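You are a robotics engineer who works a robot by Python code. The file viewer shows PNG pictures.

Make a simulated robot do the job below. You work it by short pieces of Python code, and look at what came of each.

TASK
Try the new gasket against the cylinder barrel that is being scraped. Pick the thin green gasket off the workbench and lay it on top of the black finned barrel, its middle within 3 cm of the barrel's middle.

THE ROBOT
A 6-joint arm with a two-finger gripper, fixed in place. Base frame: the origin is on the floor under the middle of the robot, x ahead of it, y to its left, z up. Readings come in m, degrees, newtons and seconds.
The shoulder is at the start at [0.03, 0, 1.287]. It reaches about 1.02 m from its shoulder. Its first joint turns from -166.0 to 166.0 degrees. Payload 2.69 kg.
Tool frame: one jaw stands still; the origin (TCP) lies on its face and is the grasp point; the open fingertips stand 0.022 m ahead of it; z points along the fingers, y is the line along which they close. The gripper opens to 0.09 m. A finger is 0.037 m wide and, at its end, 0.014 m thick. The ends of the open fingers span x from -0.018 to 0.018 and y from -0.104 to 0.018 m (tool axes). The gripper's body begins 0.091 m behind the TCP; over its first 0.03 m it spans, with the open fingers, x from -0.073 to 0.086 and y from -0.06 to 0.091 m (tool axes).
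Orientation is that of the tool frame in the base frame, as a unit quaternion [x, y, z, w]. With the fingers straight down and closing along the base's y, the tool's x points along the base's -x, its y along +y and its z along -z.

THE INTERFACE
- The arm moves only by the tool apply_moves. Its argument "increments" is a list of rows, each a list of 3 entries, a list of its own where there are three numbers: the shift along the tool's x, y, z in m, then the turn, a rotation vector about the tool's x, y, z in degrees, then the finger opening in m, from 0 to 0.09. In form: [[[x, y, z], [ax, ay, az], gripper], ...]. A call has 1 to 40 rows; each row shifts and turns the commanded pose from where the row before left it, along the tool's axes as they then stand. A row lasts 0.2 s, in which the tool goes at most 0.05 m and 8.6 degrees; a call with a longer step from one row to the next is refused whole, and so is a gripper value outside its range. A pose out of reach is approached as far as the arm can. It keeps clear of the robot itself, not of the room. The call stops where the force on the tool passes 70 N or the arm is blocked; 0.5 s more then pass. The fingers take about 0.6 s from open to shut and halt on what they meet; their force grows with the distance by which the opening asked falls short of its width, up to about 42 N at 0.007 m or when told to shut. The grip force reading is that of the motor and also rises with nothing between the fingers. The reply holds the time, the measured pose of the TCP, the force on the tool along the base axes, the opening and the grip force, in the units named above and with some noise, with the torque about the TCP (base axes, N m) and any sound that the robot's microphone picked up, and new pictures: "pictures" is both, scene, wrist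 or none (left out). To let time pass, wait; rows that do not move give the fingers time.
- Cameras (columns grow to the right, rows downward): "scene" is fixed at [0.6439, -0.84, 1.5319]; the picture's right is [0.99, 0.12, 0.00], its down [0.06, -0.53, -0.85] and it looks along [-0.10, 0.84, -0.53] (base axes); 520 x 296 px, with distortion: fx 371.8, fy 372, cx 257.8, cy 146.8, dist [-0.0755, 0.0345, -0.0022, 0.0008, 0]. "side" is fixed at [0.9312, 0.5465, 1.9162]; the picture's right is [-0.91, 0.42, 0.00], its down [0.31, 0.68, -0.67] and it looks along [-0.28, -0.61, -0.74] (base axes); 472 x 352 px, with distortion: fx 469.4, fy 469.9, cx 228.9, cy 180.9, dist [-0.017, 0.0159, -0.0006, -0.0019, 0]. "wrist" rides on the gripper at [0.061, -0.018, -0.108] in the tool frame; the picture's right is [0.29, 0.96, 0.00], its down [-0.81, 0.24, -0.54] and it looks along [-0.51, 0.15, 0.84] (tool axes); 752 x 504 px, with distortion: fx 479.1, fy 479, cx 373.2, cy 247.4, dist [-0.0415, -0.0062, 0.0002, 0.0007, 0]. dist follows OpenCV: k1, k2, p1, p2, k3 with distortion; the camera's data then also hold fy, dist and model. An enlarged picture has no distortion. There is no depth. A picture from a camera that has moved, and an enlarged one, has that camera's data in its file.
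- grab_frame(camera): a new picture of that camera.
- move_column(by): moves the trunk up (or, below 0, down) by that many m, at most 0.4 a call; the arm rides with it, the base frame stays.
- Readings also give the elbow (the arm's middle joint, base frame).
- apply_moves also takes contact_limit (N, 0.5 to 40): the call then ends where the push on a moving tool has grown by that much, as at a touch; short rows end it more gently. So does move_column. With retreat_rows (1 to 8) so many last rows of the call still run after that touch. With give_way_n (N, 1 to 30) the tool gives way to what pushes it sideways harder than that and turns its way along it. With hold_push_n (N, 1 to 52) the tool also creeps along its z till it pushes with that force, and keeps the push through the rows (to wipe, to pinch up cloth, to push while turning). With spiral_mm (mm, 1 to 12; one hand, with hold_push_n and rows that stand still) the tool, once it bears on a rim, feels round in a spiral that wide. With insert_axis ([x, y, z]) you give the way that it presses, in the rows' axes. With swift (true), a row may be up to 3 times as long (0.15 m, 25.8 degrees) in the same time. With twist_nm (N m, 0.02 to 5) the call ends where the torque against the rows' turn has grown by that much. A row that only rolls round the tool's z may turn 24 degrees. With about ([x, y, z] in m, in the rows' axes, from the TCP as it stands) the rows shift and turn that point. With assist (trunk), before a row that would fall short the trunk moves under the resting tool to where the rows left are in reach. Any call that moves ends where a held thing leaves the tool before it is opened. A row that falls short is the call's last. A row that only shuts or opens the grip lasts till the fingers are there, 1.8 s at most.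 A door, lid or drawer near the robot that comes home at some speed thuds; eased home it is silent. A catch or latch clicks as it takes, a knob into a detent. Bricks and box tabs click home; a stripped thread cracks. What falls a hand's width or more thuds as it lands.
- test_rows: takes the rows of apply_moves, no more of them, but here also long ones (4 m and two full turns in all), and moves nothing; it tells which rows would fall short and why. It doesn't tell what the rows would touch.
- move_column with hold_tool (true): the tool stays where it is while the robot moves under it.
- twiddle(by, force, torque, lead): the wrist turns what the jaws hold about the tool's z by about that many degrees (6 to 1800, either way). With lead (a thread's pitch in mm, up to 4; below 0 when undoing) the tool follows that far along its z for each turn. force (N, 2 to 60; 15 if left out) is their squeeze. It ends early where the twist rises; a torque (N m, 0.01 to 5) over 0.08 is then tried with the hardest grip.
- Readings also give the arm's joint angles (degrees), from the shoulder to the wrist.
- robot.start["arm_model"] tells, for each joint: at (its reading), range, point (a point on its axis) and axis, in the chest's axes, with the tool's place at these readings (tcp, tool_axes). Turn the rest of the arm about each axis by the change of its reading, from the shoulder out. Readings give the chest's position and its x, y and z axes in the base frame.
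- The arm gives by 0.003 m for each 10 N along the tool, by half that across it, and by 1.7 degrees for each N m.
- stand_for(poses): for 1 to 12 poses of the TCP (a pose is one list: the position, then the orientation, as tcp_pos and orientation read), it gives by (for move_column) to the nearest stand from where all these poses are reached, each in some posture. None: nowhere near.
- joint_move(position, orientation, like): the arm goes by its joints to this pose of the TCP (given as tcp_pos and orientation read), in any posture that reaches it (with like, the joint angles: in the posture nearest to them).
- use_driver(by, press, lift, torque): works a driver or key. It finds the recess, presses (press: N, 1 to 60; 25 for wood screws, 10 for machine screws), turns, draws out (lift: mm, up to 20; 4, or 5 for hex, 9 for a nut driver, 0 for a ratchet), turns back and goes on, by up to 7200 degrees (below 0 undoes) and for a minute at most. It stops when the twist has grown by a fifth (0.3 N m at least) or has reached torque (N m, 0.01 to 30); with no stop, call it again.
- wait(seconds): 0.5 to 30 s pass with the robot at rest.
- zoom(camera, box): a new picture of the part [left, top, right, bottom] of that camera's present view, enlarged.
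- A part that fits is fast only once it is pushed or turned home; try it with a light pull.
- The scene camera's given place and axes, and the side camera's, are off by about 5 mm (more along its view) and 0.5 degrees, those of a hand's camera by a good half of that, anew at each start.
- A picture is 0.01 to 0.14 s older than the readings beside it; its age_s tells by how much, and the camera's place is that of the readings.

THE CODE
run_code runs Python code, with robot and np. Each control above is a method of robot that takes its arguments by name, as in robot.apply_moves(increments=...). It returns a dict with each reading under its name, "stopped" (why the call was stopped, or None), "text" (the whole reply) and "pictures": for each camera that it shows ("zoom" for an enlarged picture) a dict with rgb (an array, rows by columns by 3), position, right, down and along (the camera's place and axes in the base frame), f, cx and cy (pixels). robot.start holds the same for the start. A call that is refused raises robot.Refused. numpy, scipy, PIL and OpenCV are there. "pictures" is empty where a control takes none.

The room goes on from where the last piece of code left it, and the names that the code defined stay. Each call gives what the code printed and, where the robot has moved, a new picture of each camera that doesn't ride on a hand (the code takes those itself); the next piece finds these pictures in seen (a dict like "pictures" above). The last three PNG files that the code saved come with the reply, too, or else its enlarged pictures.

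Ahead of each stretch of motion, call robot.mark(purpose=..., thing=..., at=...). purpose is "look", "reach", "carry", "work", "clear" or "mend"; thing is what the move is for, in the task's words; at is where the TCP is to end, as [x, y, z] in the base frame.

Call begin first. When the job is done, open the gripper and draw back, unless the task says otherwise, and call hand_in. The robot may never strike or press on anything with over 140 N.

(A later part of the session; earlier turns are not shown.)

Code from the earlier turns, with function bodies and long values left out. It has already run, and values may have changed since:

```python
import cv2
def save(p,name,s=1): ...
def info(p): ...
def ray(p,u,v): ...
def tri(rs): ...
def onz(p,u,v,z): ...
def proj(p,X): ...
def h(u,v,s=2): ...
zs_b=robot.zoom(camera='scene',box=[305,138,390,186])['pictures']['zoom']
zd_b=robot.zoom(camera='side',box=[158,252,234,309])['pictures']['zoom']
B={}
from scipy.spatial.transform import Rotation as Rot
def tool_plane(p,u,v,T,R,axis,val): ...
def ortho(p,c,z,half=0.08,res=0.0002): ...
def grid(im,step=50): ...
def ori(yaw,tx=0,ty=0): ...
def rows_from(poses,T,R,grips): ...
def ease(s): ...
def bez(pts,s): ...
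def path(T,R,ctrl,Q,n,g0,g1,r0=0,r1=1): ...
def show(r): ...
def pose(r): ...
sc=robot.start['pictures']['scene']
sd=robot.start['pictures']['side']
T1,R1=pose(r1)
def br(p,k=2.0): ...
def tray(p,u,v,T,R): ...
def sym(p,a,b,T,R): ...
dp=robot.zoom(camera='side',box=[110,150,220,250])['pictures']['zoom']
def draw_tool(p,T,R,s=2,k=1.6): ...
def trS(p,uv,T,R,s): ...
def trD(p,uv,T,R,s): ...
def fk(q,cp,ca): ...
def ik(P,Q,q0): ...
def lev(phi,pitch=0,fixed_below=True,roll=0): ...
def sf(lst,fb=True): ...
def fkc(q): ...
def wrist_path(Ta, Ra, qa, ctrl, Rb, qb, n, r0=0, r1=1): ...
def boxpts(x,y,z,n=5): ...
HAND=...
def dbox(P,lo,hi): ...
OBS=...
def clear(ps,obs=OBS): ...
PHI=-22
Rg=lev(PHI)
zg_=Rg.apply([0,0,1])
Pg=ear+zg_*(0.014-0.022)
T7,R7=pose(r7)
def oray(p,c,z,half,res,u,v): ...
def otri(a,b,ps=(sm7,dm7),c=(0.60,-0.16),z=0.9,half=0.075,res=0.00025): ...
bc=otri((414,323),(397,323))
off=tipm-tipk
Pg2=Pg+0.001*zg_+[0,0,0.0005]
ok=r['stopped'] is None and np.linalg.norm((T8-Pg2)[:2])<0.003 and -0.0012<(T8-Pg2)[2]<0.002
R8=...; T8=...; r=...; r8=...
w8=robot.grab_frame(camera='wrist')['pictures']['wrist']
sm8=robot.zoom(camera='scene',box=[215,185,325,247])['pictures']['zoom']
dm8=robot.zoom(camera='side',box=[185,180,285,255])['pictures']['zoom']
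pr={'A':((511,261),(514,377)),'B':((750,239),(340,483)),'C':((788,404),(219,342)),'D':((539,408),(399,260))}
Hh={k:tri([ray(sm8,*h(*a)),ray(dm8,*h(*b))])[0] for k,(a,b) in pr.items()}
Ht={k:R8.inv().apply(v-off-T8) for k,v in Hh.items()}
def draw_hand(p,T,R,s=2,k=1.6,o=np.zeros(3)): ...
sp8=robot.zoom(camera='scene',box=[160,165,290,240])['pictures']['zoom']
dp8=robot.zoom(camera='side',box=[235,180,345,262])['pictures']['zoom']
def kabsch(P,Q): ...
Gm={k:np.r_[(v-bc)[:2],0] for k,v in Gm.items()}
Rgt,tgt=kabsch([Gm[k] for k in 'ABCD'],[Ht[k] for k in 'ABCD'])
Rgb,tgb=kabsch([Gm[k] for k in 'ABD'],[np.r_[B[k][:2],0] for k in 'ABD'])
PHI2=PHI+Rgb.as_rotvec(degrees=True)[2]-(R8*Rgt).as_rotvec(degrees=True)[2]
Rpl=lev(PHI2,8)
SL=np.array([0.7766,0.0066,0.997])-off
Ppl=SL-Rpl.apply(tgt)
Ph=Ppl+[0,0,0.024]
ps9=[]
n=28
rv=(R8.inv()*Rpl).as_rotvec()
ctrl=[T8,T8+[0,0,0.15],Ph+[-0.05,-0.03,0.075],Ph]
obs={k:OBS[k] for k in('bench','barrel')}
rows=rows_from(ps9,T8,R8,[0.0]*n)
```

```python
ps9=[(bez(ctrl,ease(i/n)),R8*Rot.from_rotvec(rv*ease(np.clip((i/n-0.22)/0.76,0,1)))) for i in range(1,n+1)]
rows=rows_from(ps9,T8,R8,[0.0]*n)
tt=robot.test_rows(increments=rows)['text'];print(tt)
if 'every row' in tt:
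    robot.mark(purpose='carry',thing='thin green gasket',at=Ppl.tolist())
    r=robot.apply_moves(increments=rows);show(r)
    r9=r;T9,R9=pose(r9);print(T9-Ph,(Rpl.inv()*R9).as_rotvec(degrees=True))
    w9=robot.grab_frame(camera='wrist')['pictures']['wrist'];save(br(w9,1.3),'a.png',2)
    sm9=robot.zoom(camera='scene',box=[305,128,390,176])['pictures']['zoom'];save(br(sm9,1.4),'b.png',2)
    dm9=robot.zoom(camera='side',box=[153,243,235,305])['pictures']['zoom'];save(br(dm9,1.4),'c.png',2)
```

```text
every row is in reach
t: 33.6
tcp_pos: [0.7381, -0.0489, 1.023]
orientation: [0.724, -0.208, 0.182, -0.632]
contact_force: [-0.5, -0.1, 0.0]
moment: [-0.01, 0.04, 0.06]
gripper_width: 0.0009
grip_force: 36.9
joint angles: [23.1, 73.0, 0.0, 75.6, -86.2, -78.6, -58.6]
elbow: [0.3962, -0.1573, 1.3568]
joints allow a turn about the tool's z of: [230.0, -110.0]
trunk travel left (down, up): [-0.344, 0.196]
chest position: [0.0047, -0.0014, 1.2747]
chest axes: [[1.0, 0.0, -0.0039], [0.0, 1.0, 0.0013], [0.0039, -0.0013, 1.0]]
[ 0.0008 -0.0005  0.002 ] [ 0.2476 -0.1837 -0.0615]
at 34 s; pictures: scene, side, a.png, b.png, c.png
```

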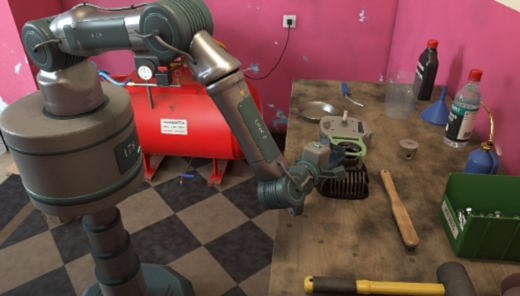

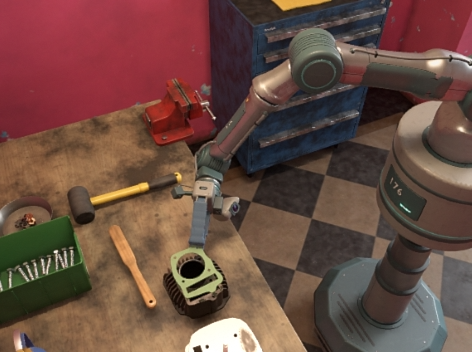

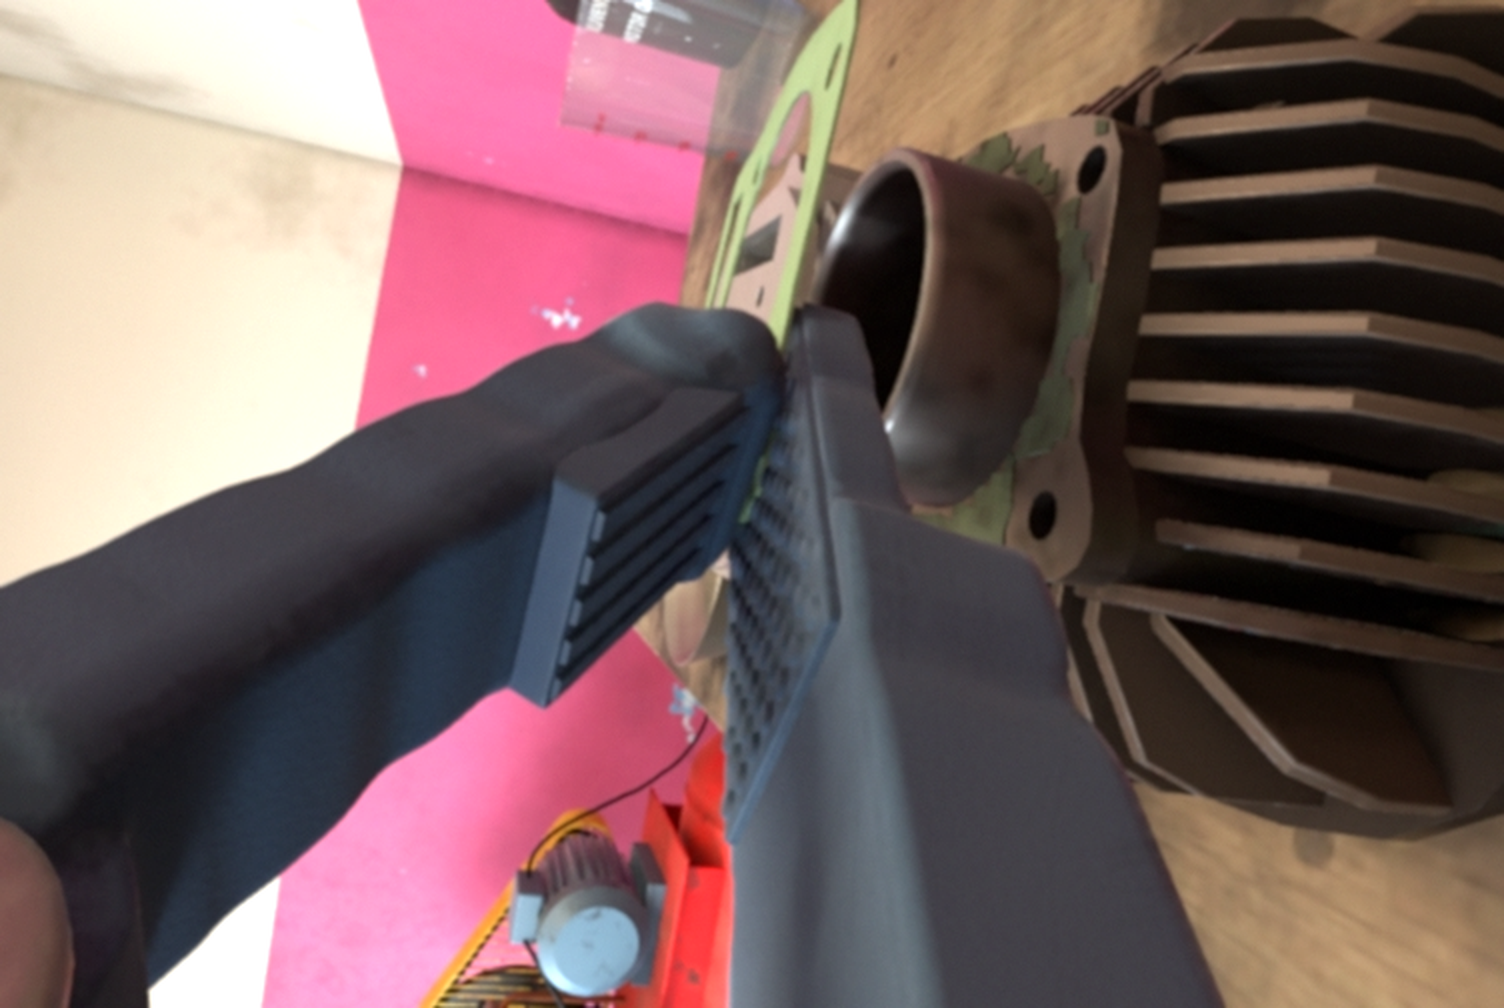

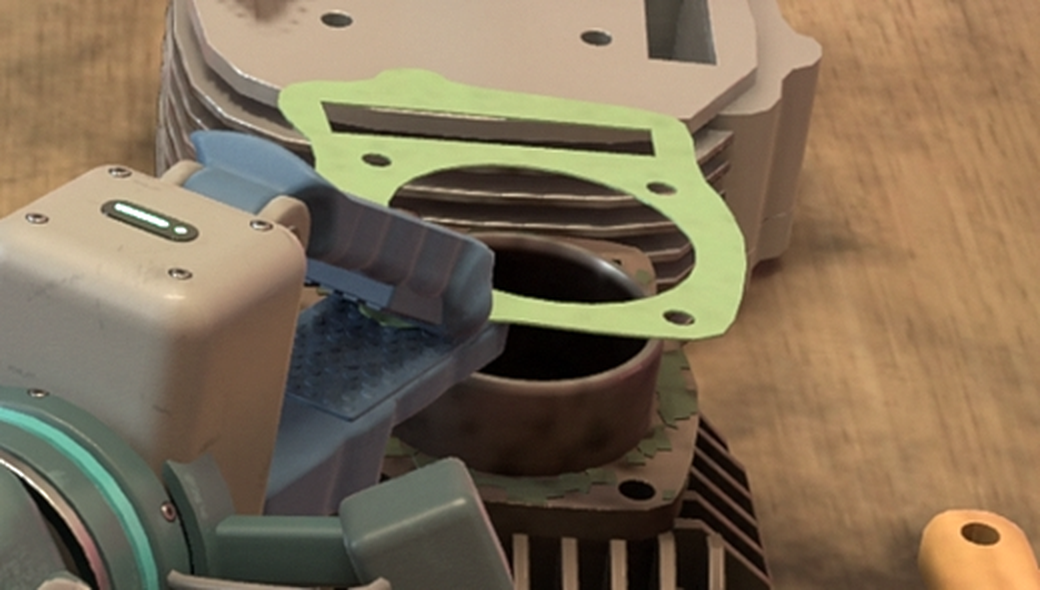

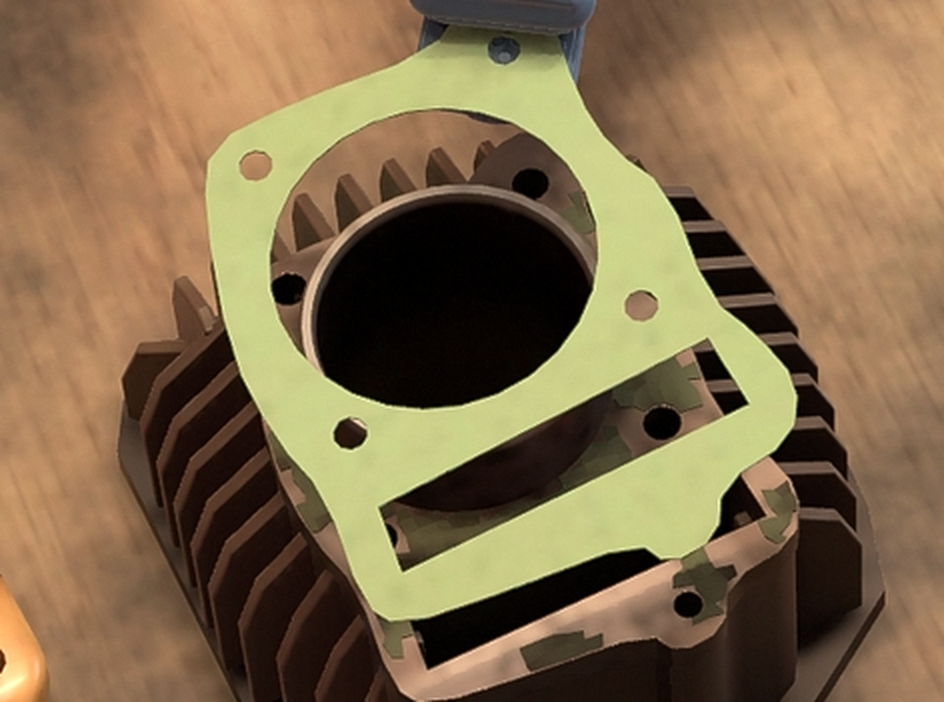

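```python
pr={'B':((376,159),(641,305)),'C':((661,188),(350,433)),'D':((679,317),(255,165))}
H9={k:tri([ray(sm9,*h(*a)),ray(dm9,*h(*b))])[0] for k,(a,b) in pr.items()}
Rk,tk=kabsch([Gm[k] for k in 'BCD'],[H9[k] for k in 'BCD']);print(H9,'\nbore',tk,Rk.as_euler('ZYX',degrees=True),[Rk.apply(Gm[k])+tk-H9[k] for k in 'BCD'])
print('barrel D',tri([ray(sm9,*h(637,490)),ray(dm9,*h(289,288))])[0],B['D'])
print('kin bore',T9+R9.apply(tgt)+off)
SLc=np.array([0.7766,0.0066,0.9969])
# per-camera residual shift so that triangulated points project exactly
def shift(p,uv,X):
    o,d=ray(p,*h(*uv));return o+d*((X-o)@d)-X
def circ(c,r,R=Rot.identity()): 
    a=np.linspace(0,2*np.pi,90);return c+R.apply(np.c_[r*np.cos(a),r*np.sin(a),0*a])
def over(p,sh,cs,name):
    im=cv2.resize(br(p,1.5),None,fx=3,fy=3,interpolation=cv2.INTER_CUBIC)
    for C,col in cs:
        for u,v in (proj(p,C+sh)+.5)*3-.5: cv2.circle(im,(int(round(u)),int(round(v))),1,col,-1)
    save(im,name)
shS=shift(zs_b,(517,190),SLc);shD=shift(zd_b,(429,235),SLc);print(shS,shD)
cs=[(circ(SLc,0.031),(255,0,0)),(circ(tk,0.0325,Rk),(0,0,255)),(circ(SLc-[0,0,0.022],0.031),(255,255,0))]
over(sm9,shS,cs,'a.png');over(dm9,shD,cs,'b.png')
```

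```text
{'B': array([0.7458, 0.0318, 1.0184]), 'C': array([0.8075, 0.0324, 1.0152]), 'D': array([ 0.8039, -0.0287,  1.0204])} 
bore [0.7789 0.0047 1.0189] [80.0758  5.1378  2.1303] [array([ 0.    ,  0.0001, -0.    ]), array([-0.0001,  0.0002, -0.    ]), array([ 0.0001, -0.0003,  0.    ])]
barrel D [ 0.8015 -0.0271  0.975 ] [ 0.8015 -0.027   0.975 ]
kin bore [0.7773 0.0063 1.0165]
[ 0.003  -0.0006 -0.0001] [-0.0029  0.0006  0.0002]
at 34 s; pictures: a.png, b.png
```

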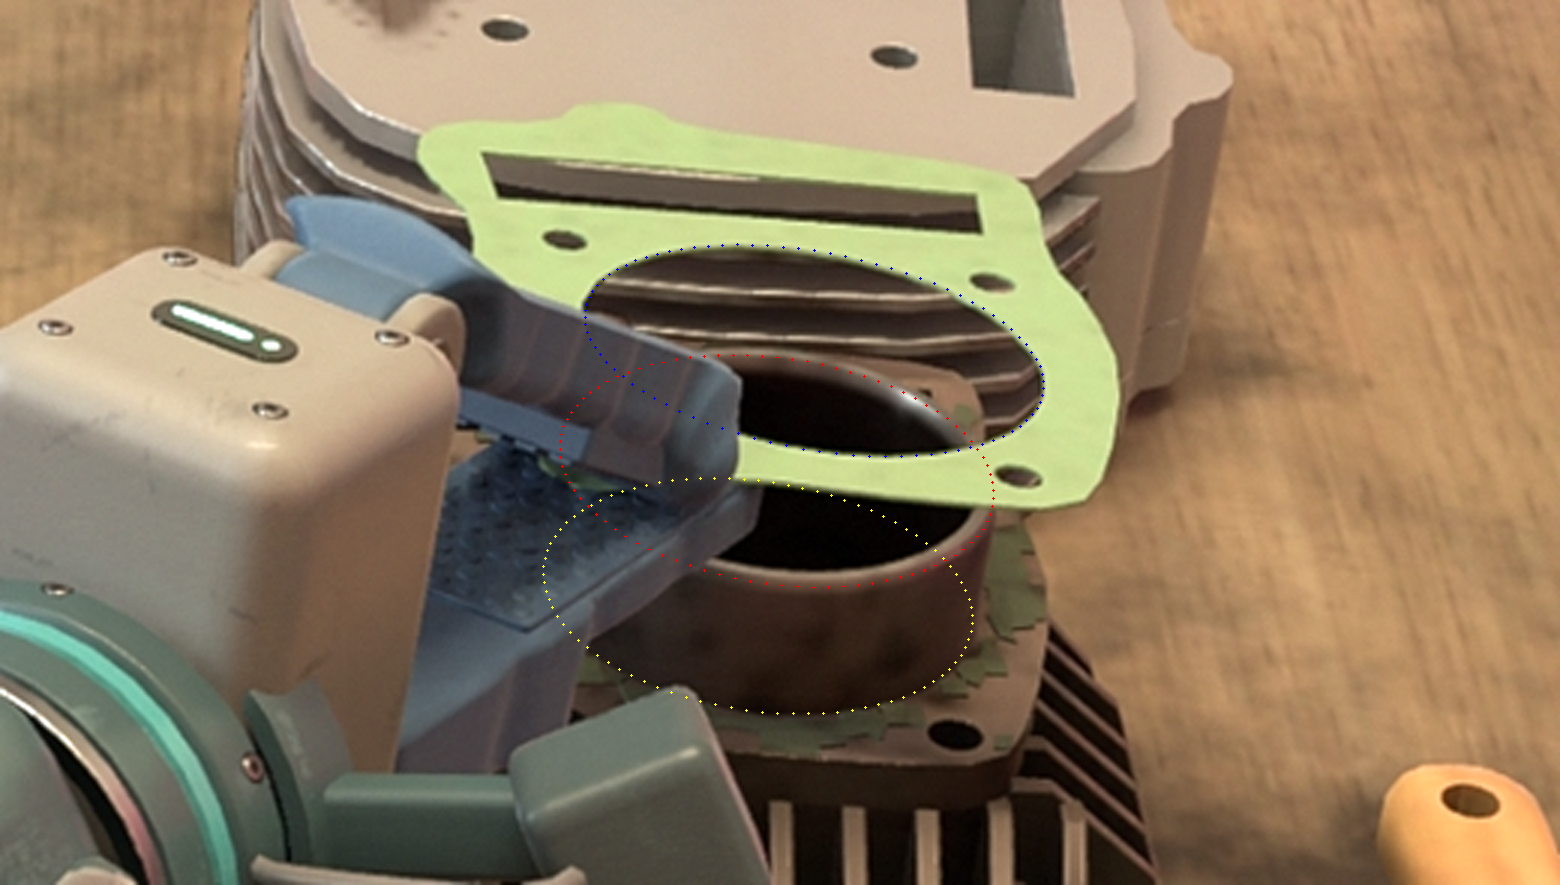

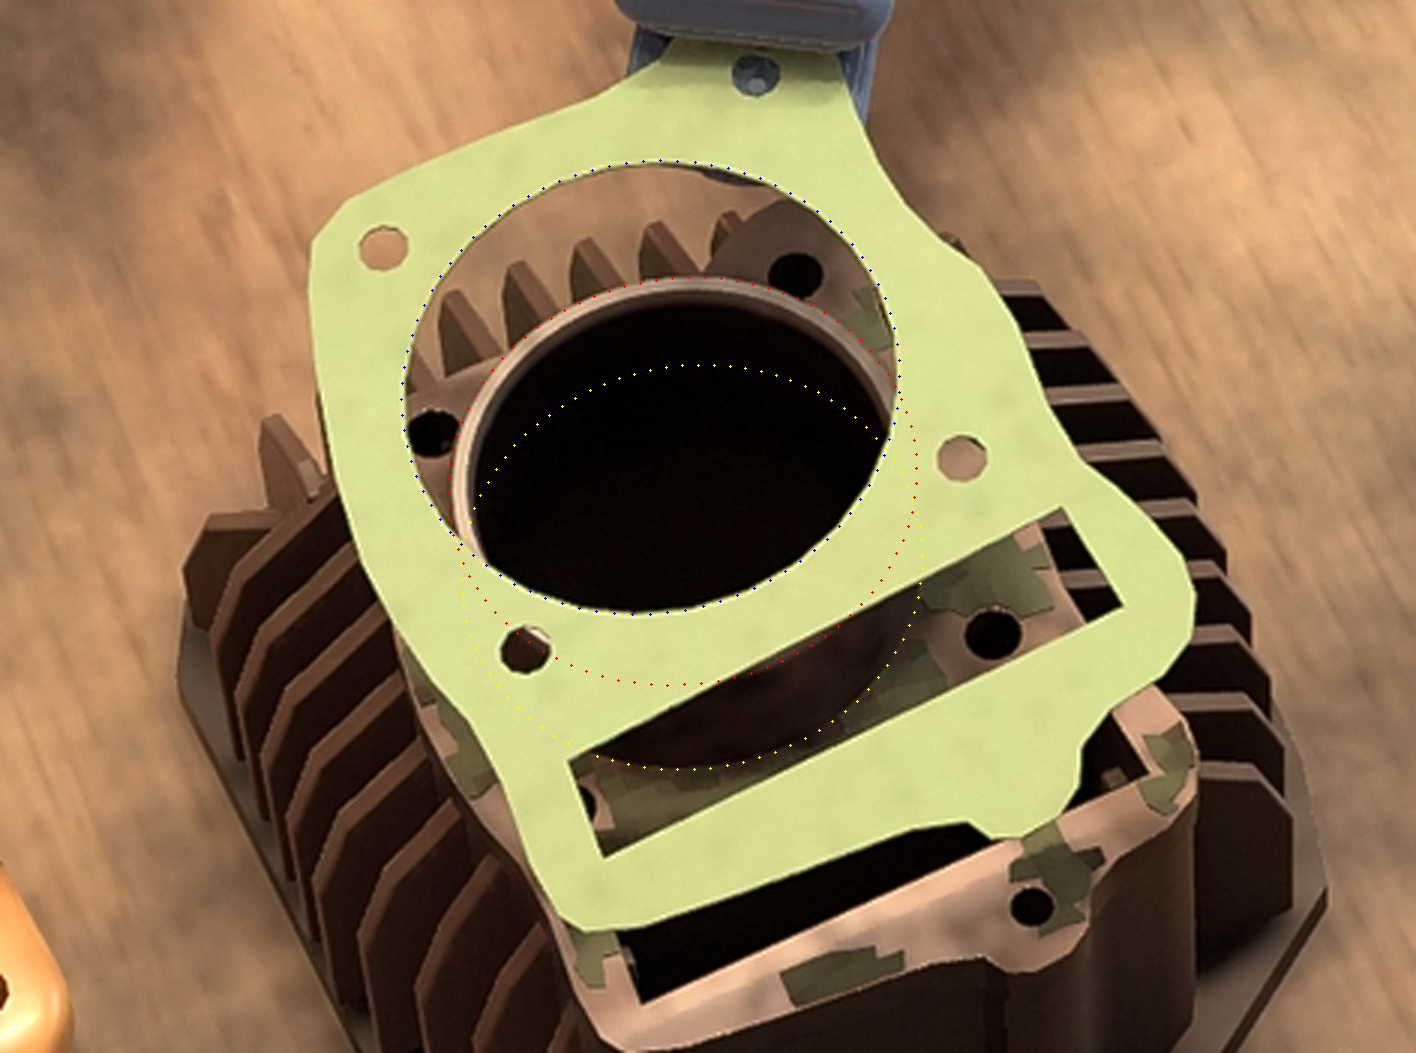

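```python
d=np.r_[(SLc-tk)[:2],-0.016]
rows=path(T9,R9,[T9+d*[1,1,0.5],T9+d],R9,5,0,0)
r=robot.apply_moves(increments=rows);show(r)
r10=r;T10,R10=pose(r10);print(T10-T9-d)
def pics():
    s=robot.zoom(camera='scene',box=[305,128,390,176])['pictures']['zoom']
    d=robot.zoom(camera='side',box=[153,247,235,309])['pictures']['zoom']
    w=robot.grab_frame(camera='wrist')['pictures']['wrist']
    return s,d,w
def hole(p,uv):
    # centroid of the non-green blob nearest the predicted pixel
    im=cv2.resize(p['rgb'],None,fx=4,fy=4,interpolation=cv2.INTER_CUBIC).astype(float)
    g=cv2.GaussianBlur(im[...,1]-0.6*im[...,0]-0.4*im[...,2],(0,0),1.5)
    u,v=(np.array(uv)+.5)*4-.5;u0,v0=int(u)-70,int(v)-70
    sub=g[v0:v0+140,u0:u0+140];m=(sub<0.45*np.percentile(sub,80)).astype(np.uint8)
    nl,lab,st,ce=cv2.connectedComponentsWithStats(m)
    c=[(np.linalg.norm(ce[i]-70),ce[i]) for i in range(1,nl) if 500<st[i,4]<4500 and st[i,0]>0 and st[i,1]>0 and st[i,0]+st[i,2]<140 and st[i,1]+st[i,3]<140]
    c=min(c,key=lambda x:x[0])[1]
    return (c[0]+u0+.5)/4-.5,(c[1]+v0+.5)/4-.5
def fitg(s,d,Rk,tk):
    H={k:tri([ray(s,*hole(s,proj(s,Rk.apply(Gm[k])+tk+shS)[0])),ray(d,*hole(d,proj(d,Rk.apply(Gm[k])+tk+shD)[0]))])[0] for k in 'BCD'}
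    return kabsch([Gm[k] for k in 'BCD'],[H[k] for k in 'BCD'])
s10,d10,w10=pics();save(br(w10,1.3),'c.png',2)
Rk10,tk10=Rk,tk+T10-T9
try: Rk10,tk10=fitg(s10,d10,Rk10,tk10)
except Exception as e: print('fit failed',e)
print(tk10,tk10-SLc,Rk10.as_euler('ZYX',degrees=True))
cs=[(circ(SLc,0.031),(255,0,0)),(circ(tk10,0.0325,Rk10),(0,0,255))]
over(s10,shS,cs,'a.png');over(d10,shD,cs,'b.png')
```

```text
t: 35.1
tcp_pos: [0.7358, -0.0461, 1.0047]
orientation: [0.724, -0.21, 0.184, -0.631]
contact_force: [-0.5, 0.7, 0.1]
moment: [0.0, 0.01, -0.02]
gripper_width: 0.0009
grip_force: 36.9
joint angles: [23.0, 74.6, 0.0, 75.1, -85.9, -78.6, -59.7]
elbow: [0.3999, -0.1582, 1.342]
joints allow a turn about the tool's z of: [230.0, -110.0]
trunk travel left (down, up): [-0.344, 0.196]
chest position: [0.0047, -0.0014, 1.2746]
chest axes: [[1.0, 0.0, -0.0039], [0.0, 1.0, 0.0013], [0.0039, -0.0013, 1.0]]
[ 0.      0.0009 -0.0023]
[0.7762 0.0067 1.0033] [-0.0004  0.0001  0.0064] [79.9806  5.0383  2.0664]
at 35 s; pictures: scene, side, c.png, a.png, b.png
```

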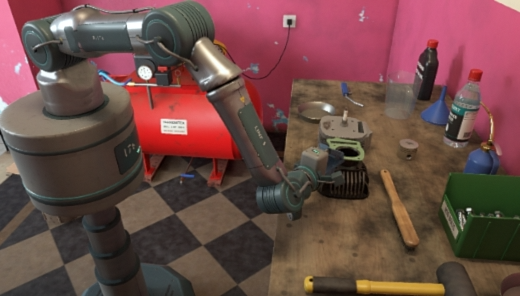

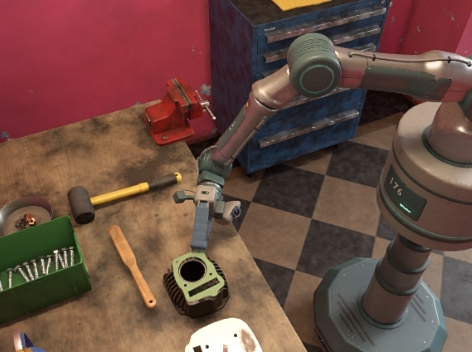

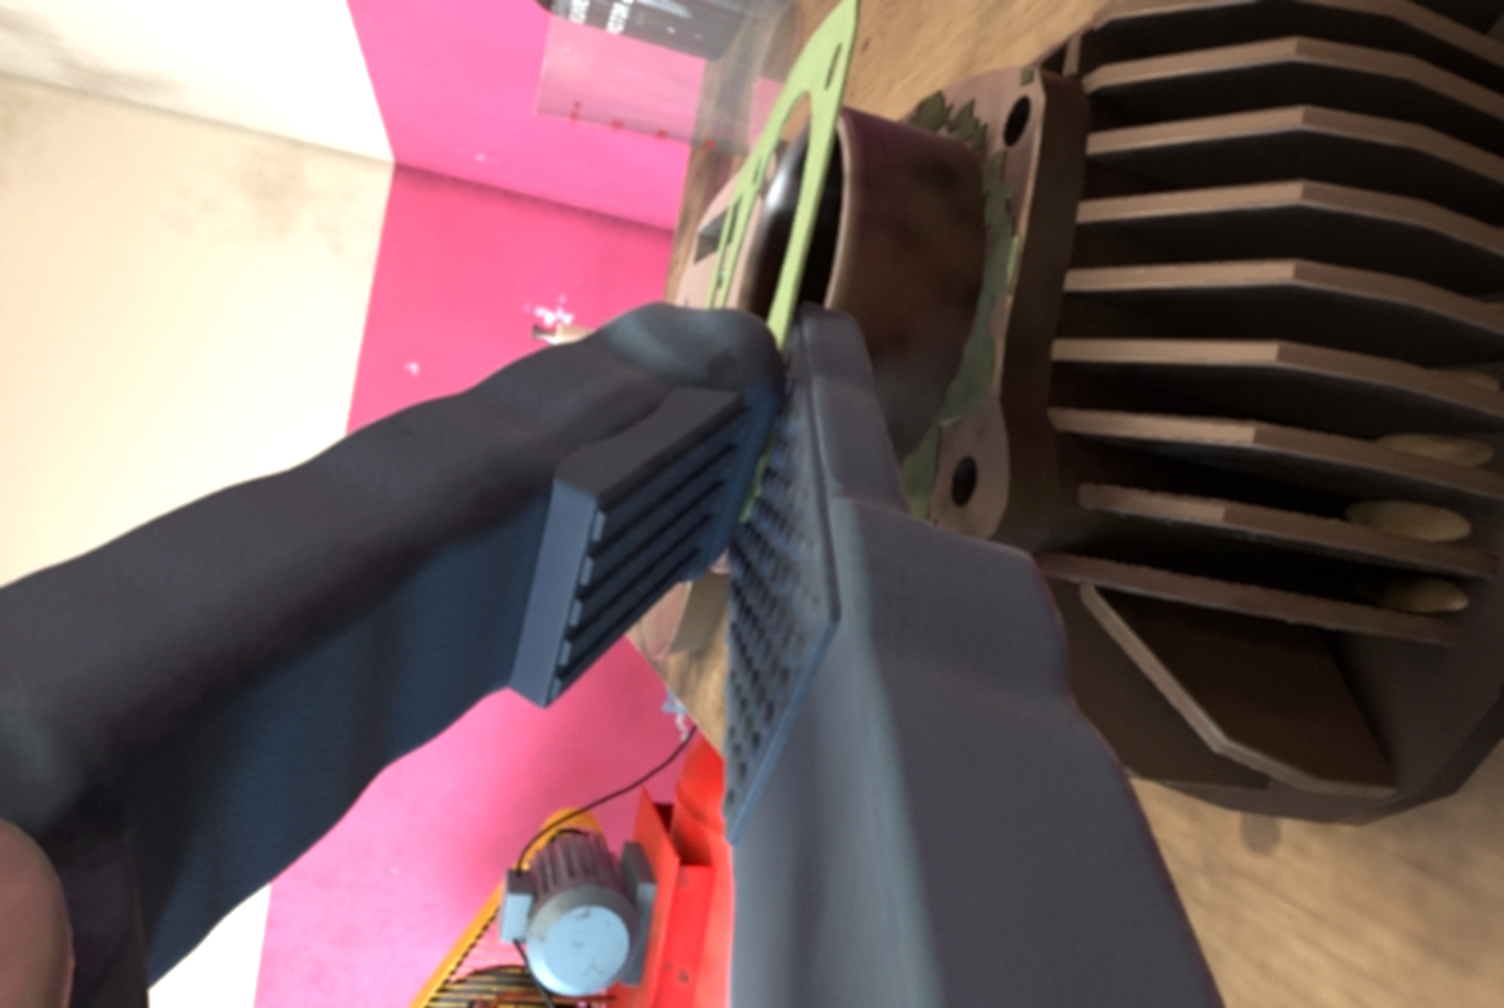

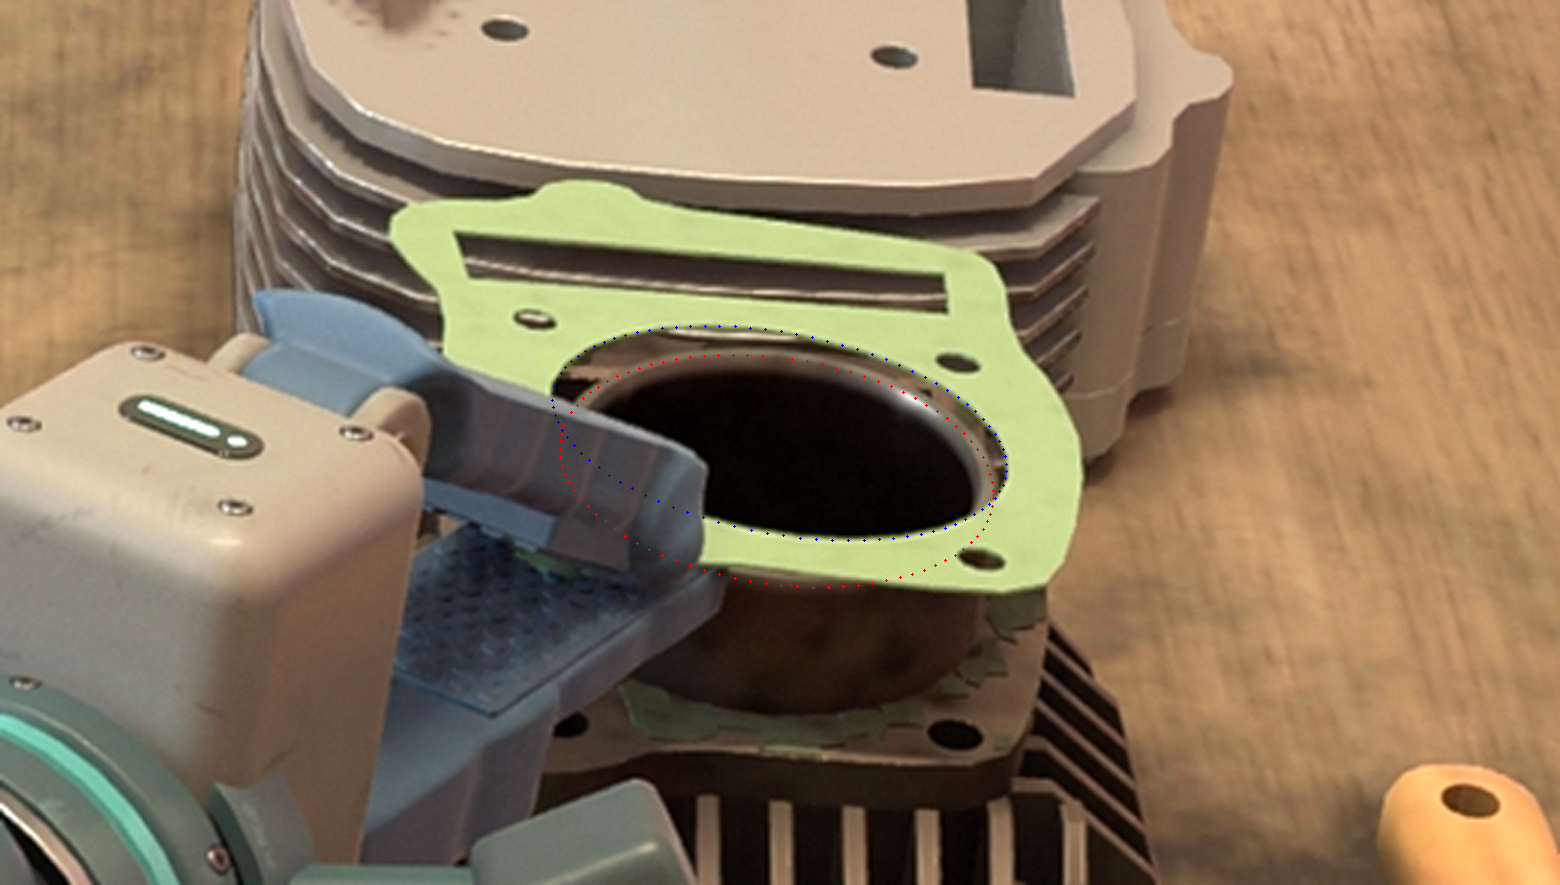

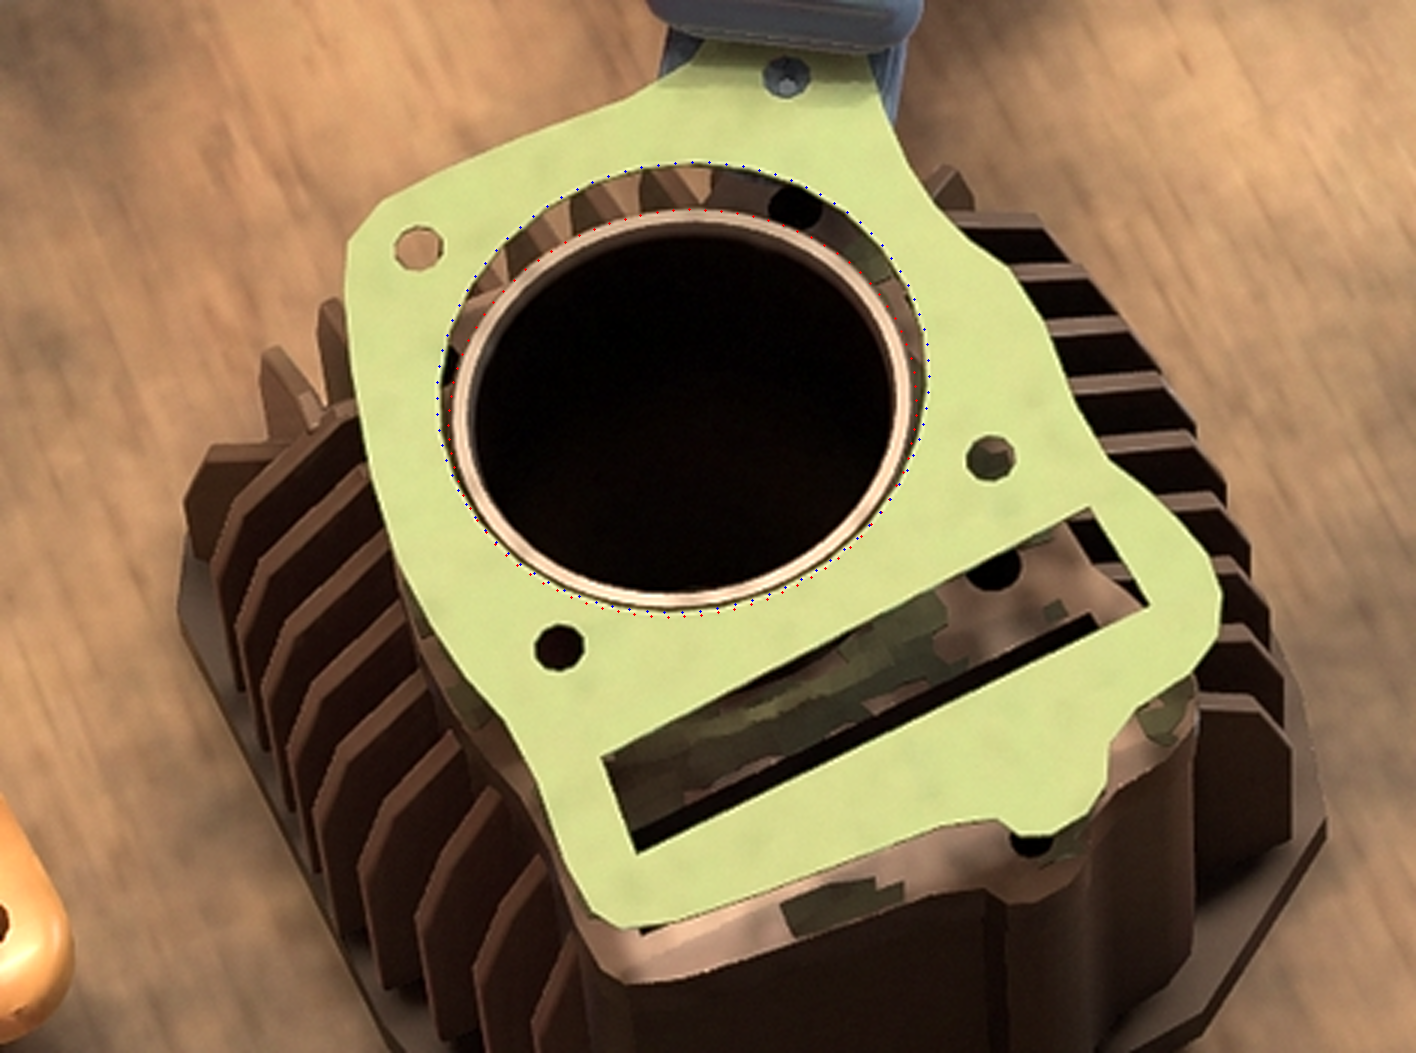

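```python
dn=R10.inv().apply(np.array([0.0003,0,-0.012])/8).tolist()
r=robot.apply_moves(increments=[[dn,[0,0,0],0.0]]*8,contact_limit=2.5);show(r)
r11=r;T11,R11=pose(r11);print(T11-T10)
s11,d11,w11=pics();save(br(w11,1.3),'c.png',2)
Rk11,tk11=Rk10,tk10+T11-T10
try: Rk11,tk11=fitg(s11,d11,Rk11,tk11)
except Exception as e: print('fit failed',e)
print(tk11,tk11-SLc,Rk11.as_euler('ZYX',degrees=True))
cs=[(circ(SLc,0.031),(255,0,0)),(circ(tk11,0.0325,Rk11),(0,0,255))]
over(s11,shS,cs,'a.png');over(d11,shD,cs,'b.png')
```

```text
t: 37.3
tcp_pos: [0.7348, -0.0458, 0.9936]
orientation: [0.724, -0.21, 0.184, -0.631]
contact_force: [0.4, -0.9, -1.0]
moment: [-0.03, 0.01, 0.01]
gripper_width: 0.0009
grip_force: 37.6
joint angles: [23.0, 76.1, 0.0, 73.9, -85.8, -78.6, -60.1]
elbow: [0.3997, -0.159, 1.3343]
joints allow a turn about the tool's z of: [230.0, -110.0]
trunk travel left (down, up): [-0.344, 0.196]
chest position: [0.0047, -0.0013, 1.2746]
chest axes: [[1.0, 0.0, -0.0039], [0.0, 1.0, 0.0013], [0.0039, -0.0013, 1.0]]
[-0.001   0.0003 -0.0111]
fit failed min() iterable argument is empty
[0.7752 0.007  0.9922] [-0.0014  0.0004 -0.0047] [79.9806  5.0383  2.0664]
at 37 s; pictures: scene, side, c.png, a.png, b.png
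```

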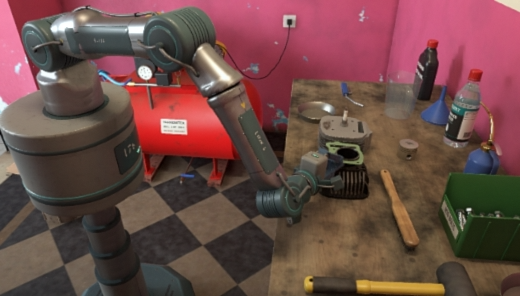

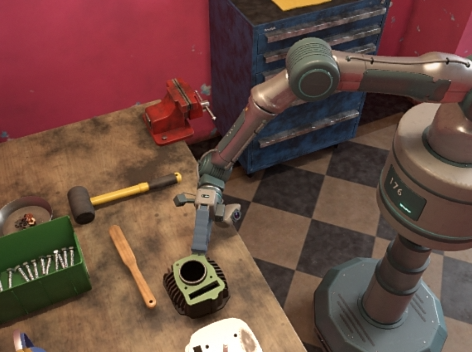

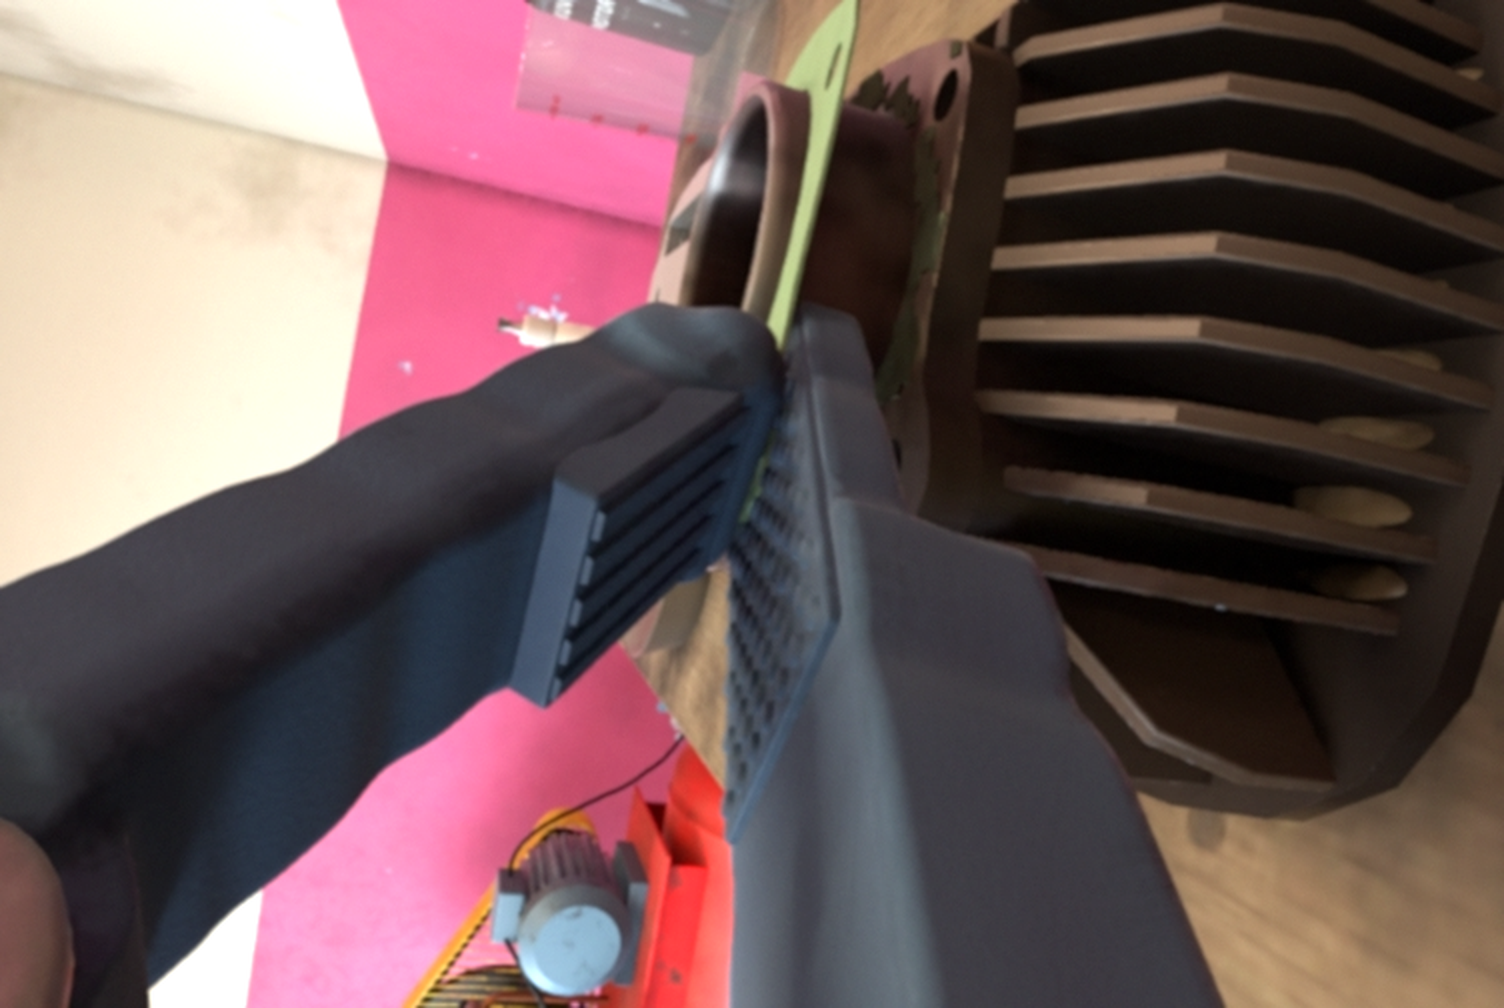

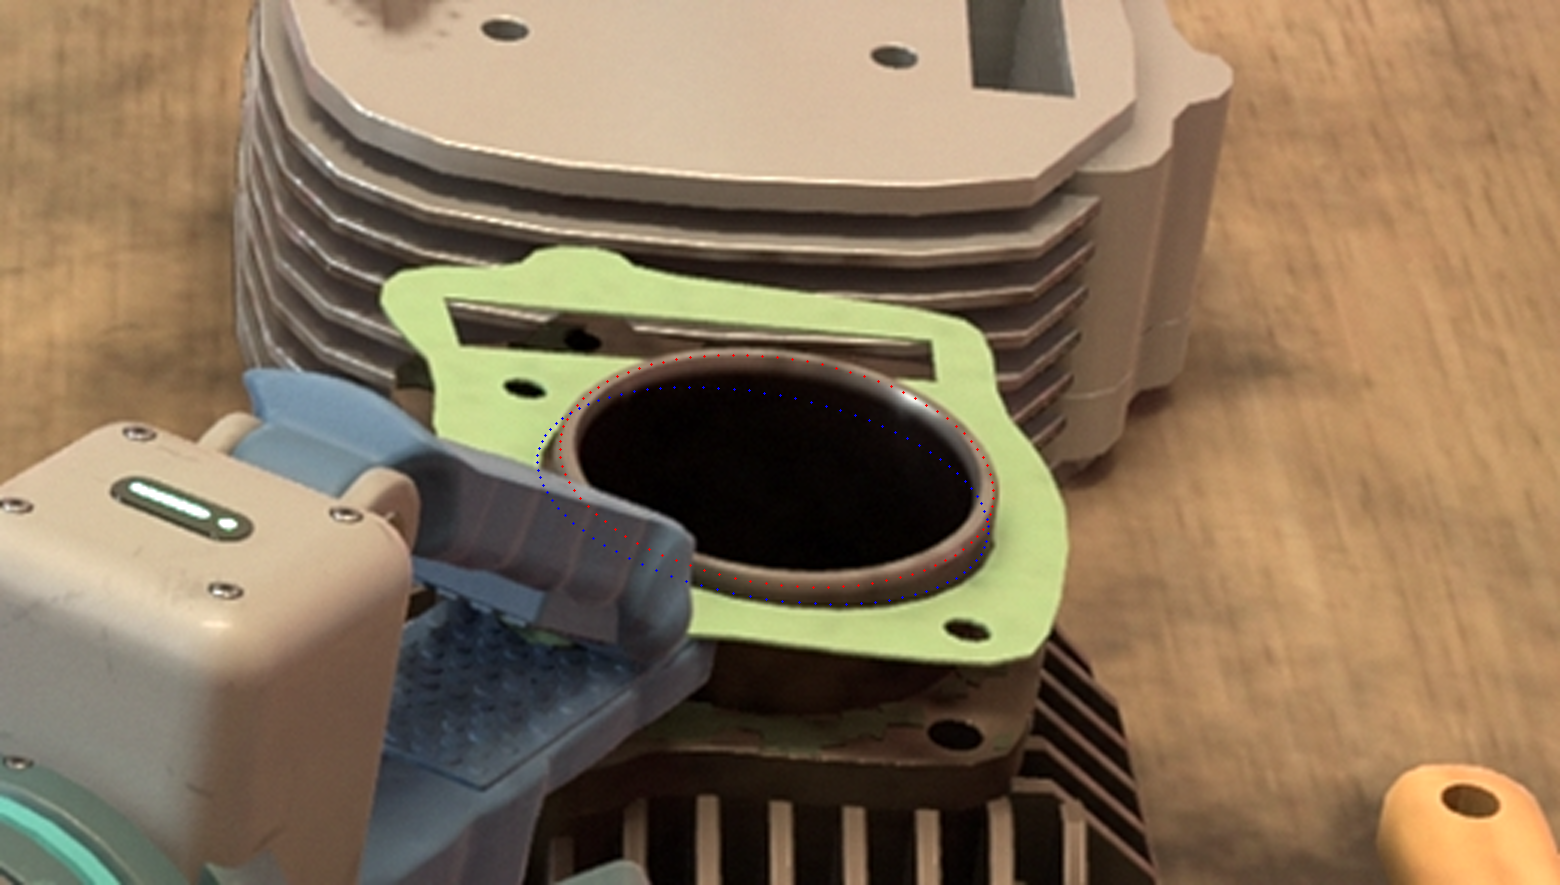

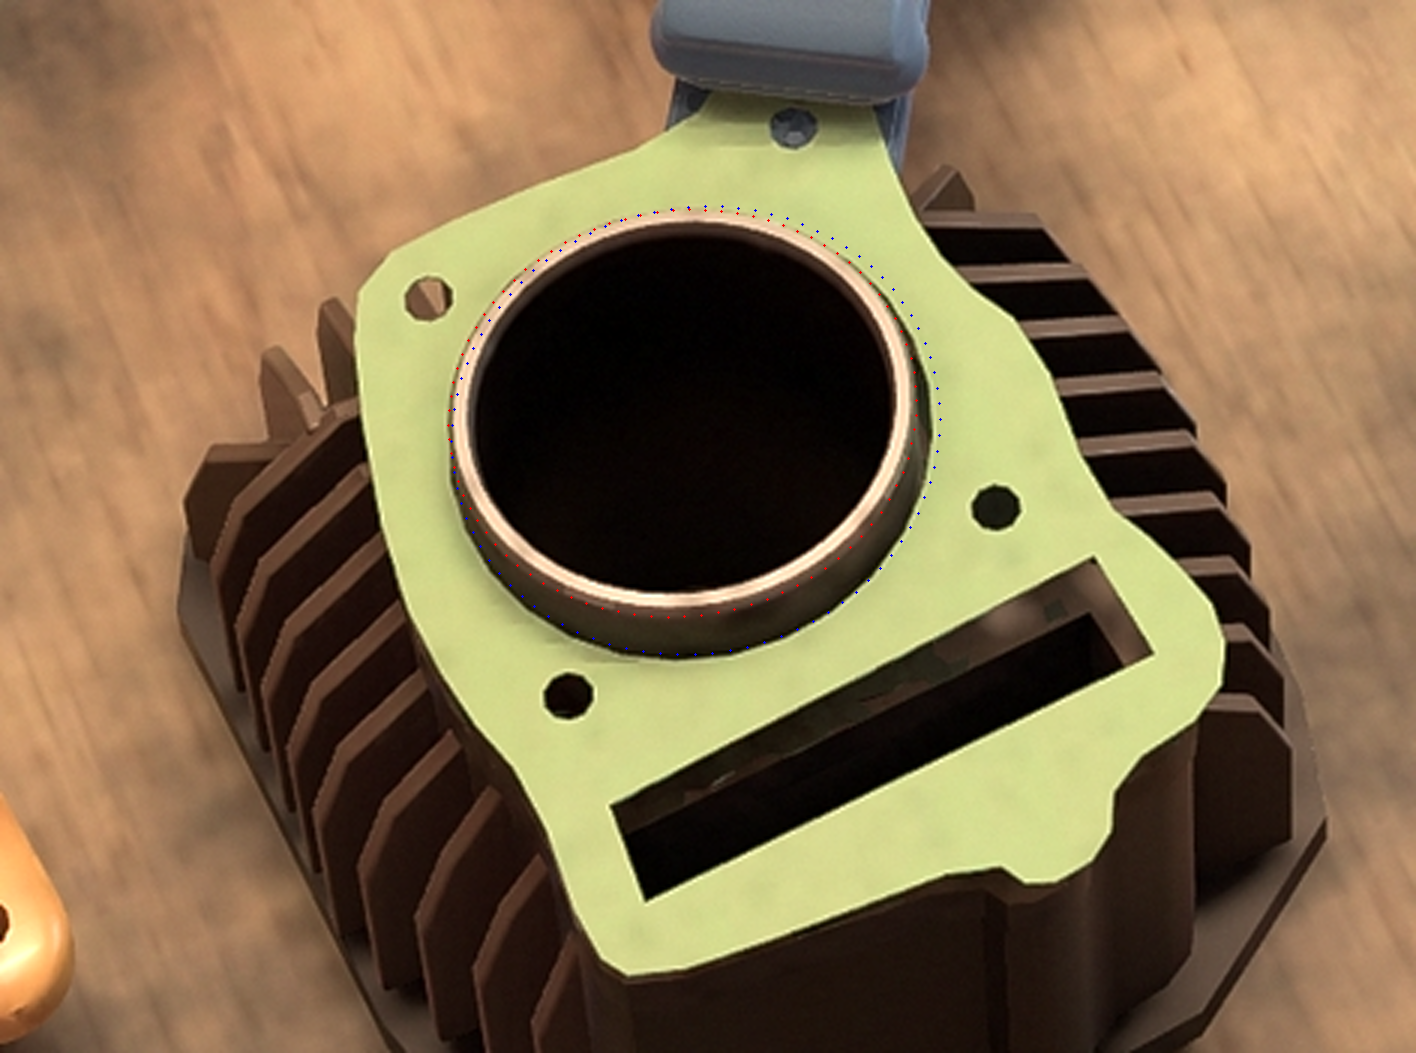

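```python
bk=-R11.apply([0,0,1]);bk[2]=0;bk/=np.linalg.norm(bk)
Pe=T11+0.125*bk+[0,0,0.06]
n=20;ps=[];gs=[]
for i in range(1,n+1):
    s=ease(i/n)**1.25;dist=0.125*s
    ps.append((T11+dist*bk+[0,0,0.06*np.clip((dist-0.03)/0.095,0,1)**1.6],R11));gs.append(0.02+0.05*ease(i/n))
rows=[[[0,0,0],[0,0,0],0.02]]+rows_from(ps,T11,R11,gs)
tt=robot.test_rows(increments=rows)['text'];print(tt,clear(ps,{k:obs[k] for k in('bench','hammer')}))
if 'every row' in tt:
    robot.mark(purpose='clear',thing='thin green gasket',at=Pe.tolist())
    r=robot.apply_moves(increments=rows);show(r)
    s12=robot.zoom(camera='scene',box=[305,138,390,186])['pictures']['zoom']
    d12=robot.zoom(camera='side',box=[158,252,234,309])['pictures']['zoom']
    w12=robot.grab_frame(camera='wrist')['pictures']['wrist']
    save(br(s12,1.4),'a.png',2);save(br(d12,1.4),'b.png',2);save(br(w12,1.3),'c.png',2)
```

```text
every row is in reach {'bench': {'fix': np.float64(0.062), 'mov': np.float64(0.092), 'body': np.float64(0.061), 'cam': np.float64(0.106), 'pod': np.float64(0.0), 'gasket': np.float64(0.077)}, 'hammer': {'fix': np.float64(0.132), 'mov': np.float64(0.158), 'body': np.float64(0.061), 'cam': np.float64(0.113), 'pod': np.float64(0.079), 'gasket': np.float64(0.199)}}
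t: 42.5
tcp_pos: [0.6684, -0.1517, 1.0531]
orientation: [0.723, -0.21, 0.185, -0.631]
contact_force: [0.5, 0.4, 0.2]
moment: [0.01, -0.02, -0.01]
gripper_width: 0.0685
grip_force: 0.1
joint angles: [34.4, 68.0, 0.0, 81.1, -95.8, -84.4, -59.2]
elbow: [0.3493, -0.2208, 1.3879]
joints allow a turn about the tool's z of: [230.0, -110.0]
trunk travel left (down, up): [-0.344, 0.196]
chest position: [0.0047, -0.0025, 1.2753]
chest axes: [[1.0, 0.0, -0.0035], [0.0, 1.0, 0.0019], [0.0035, -0.0019, 1.0]]
at 43 s; pictures: scene, side, a.png, b.png, c.png
```

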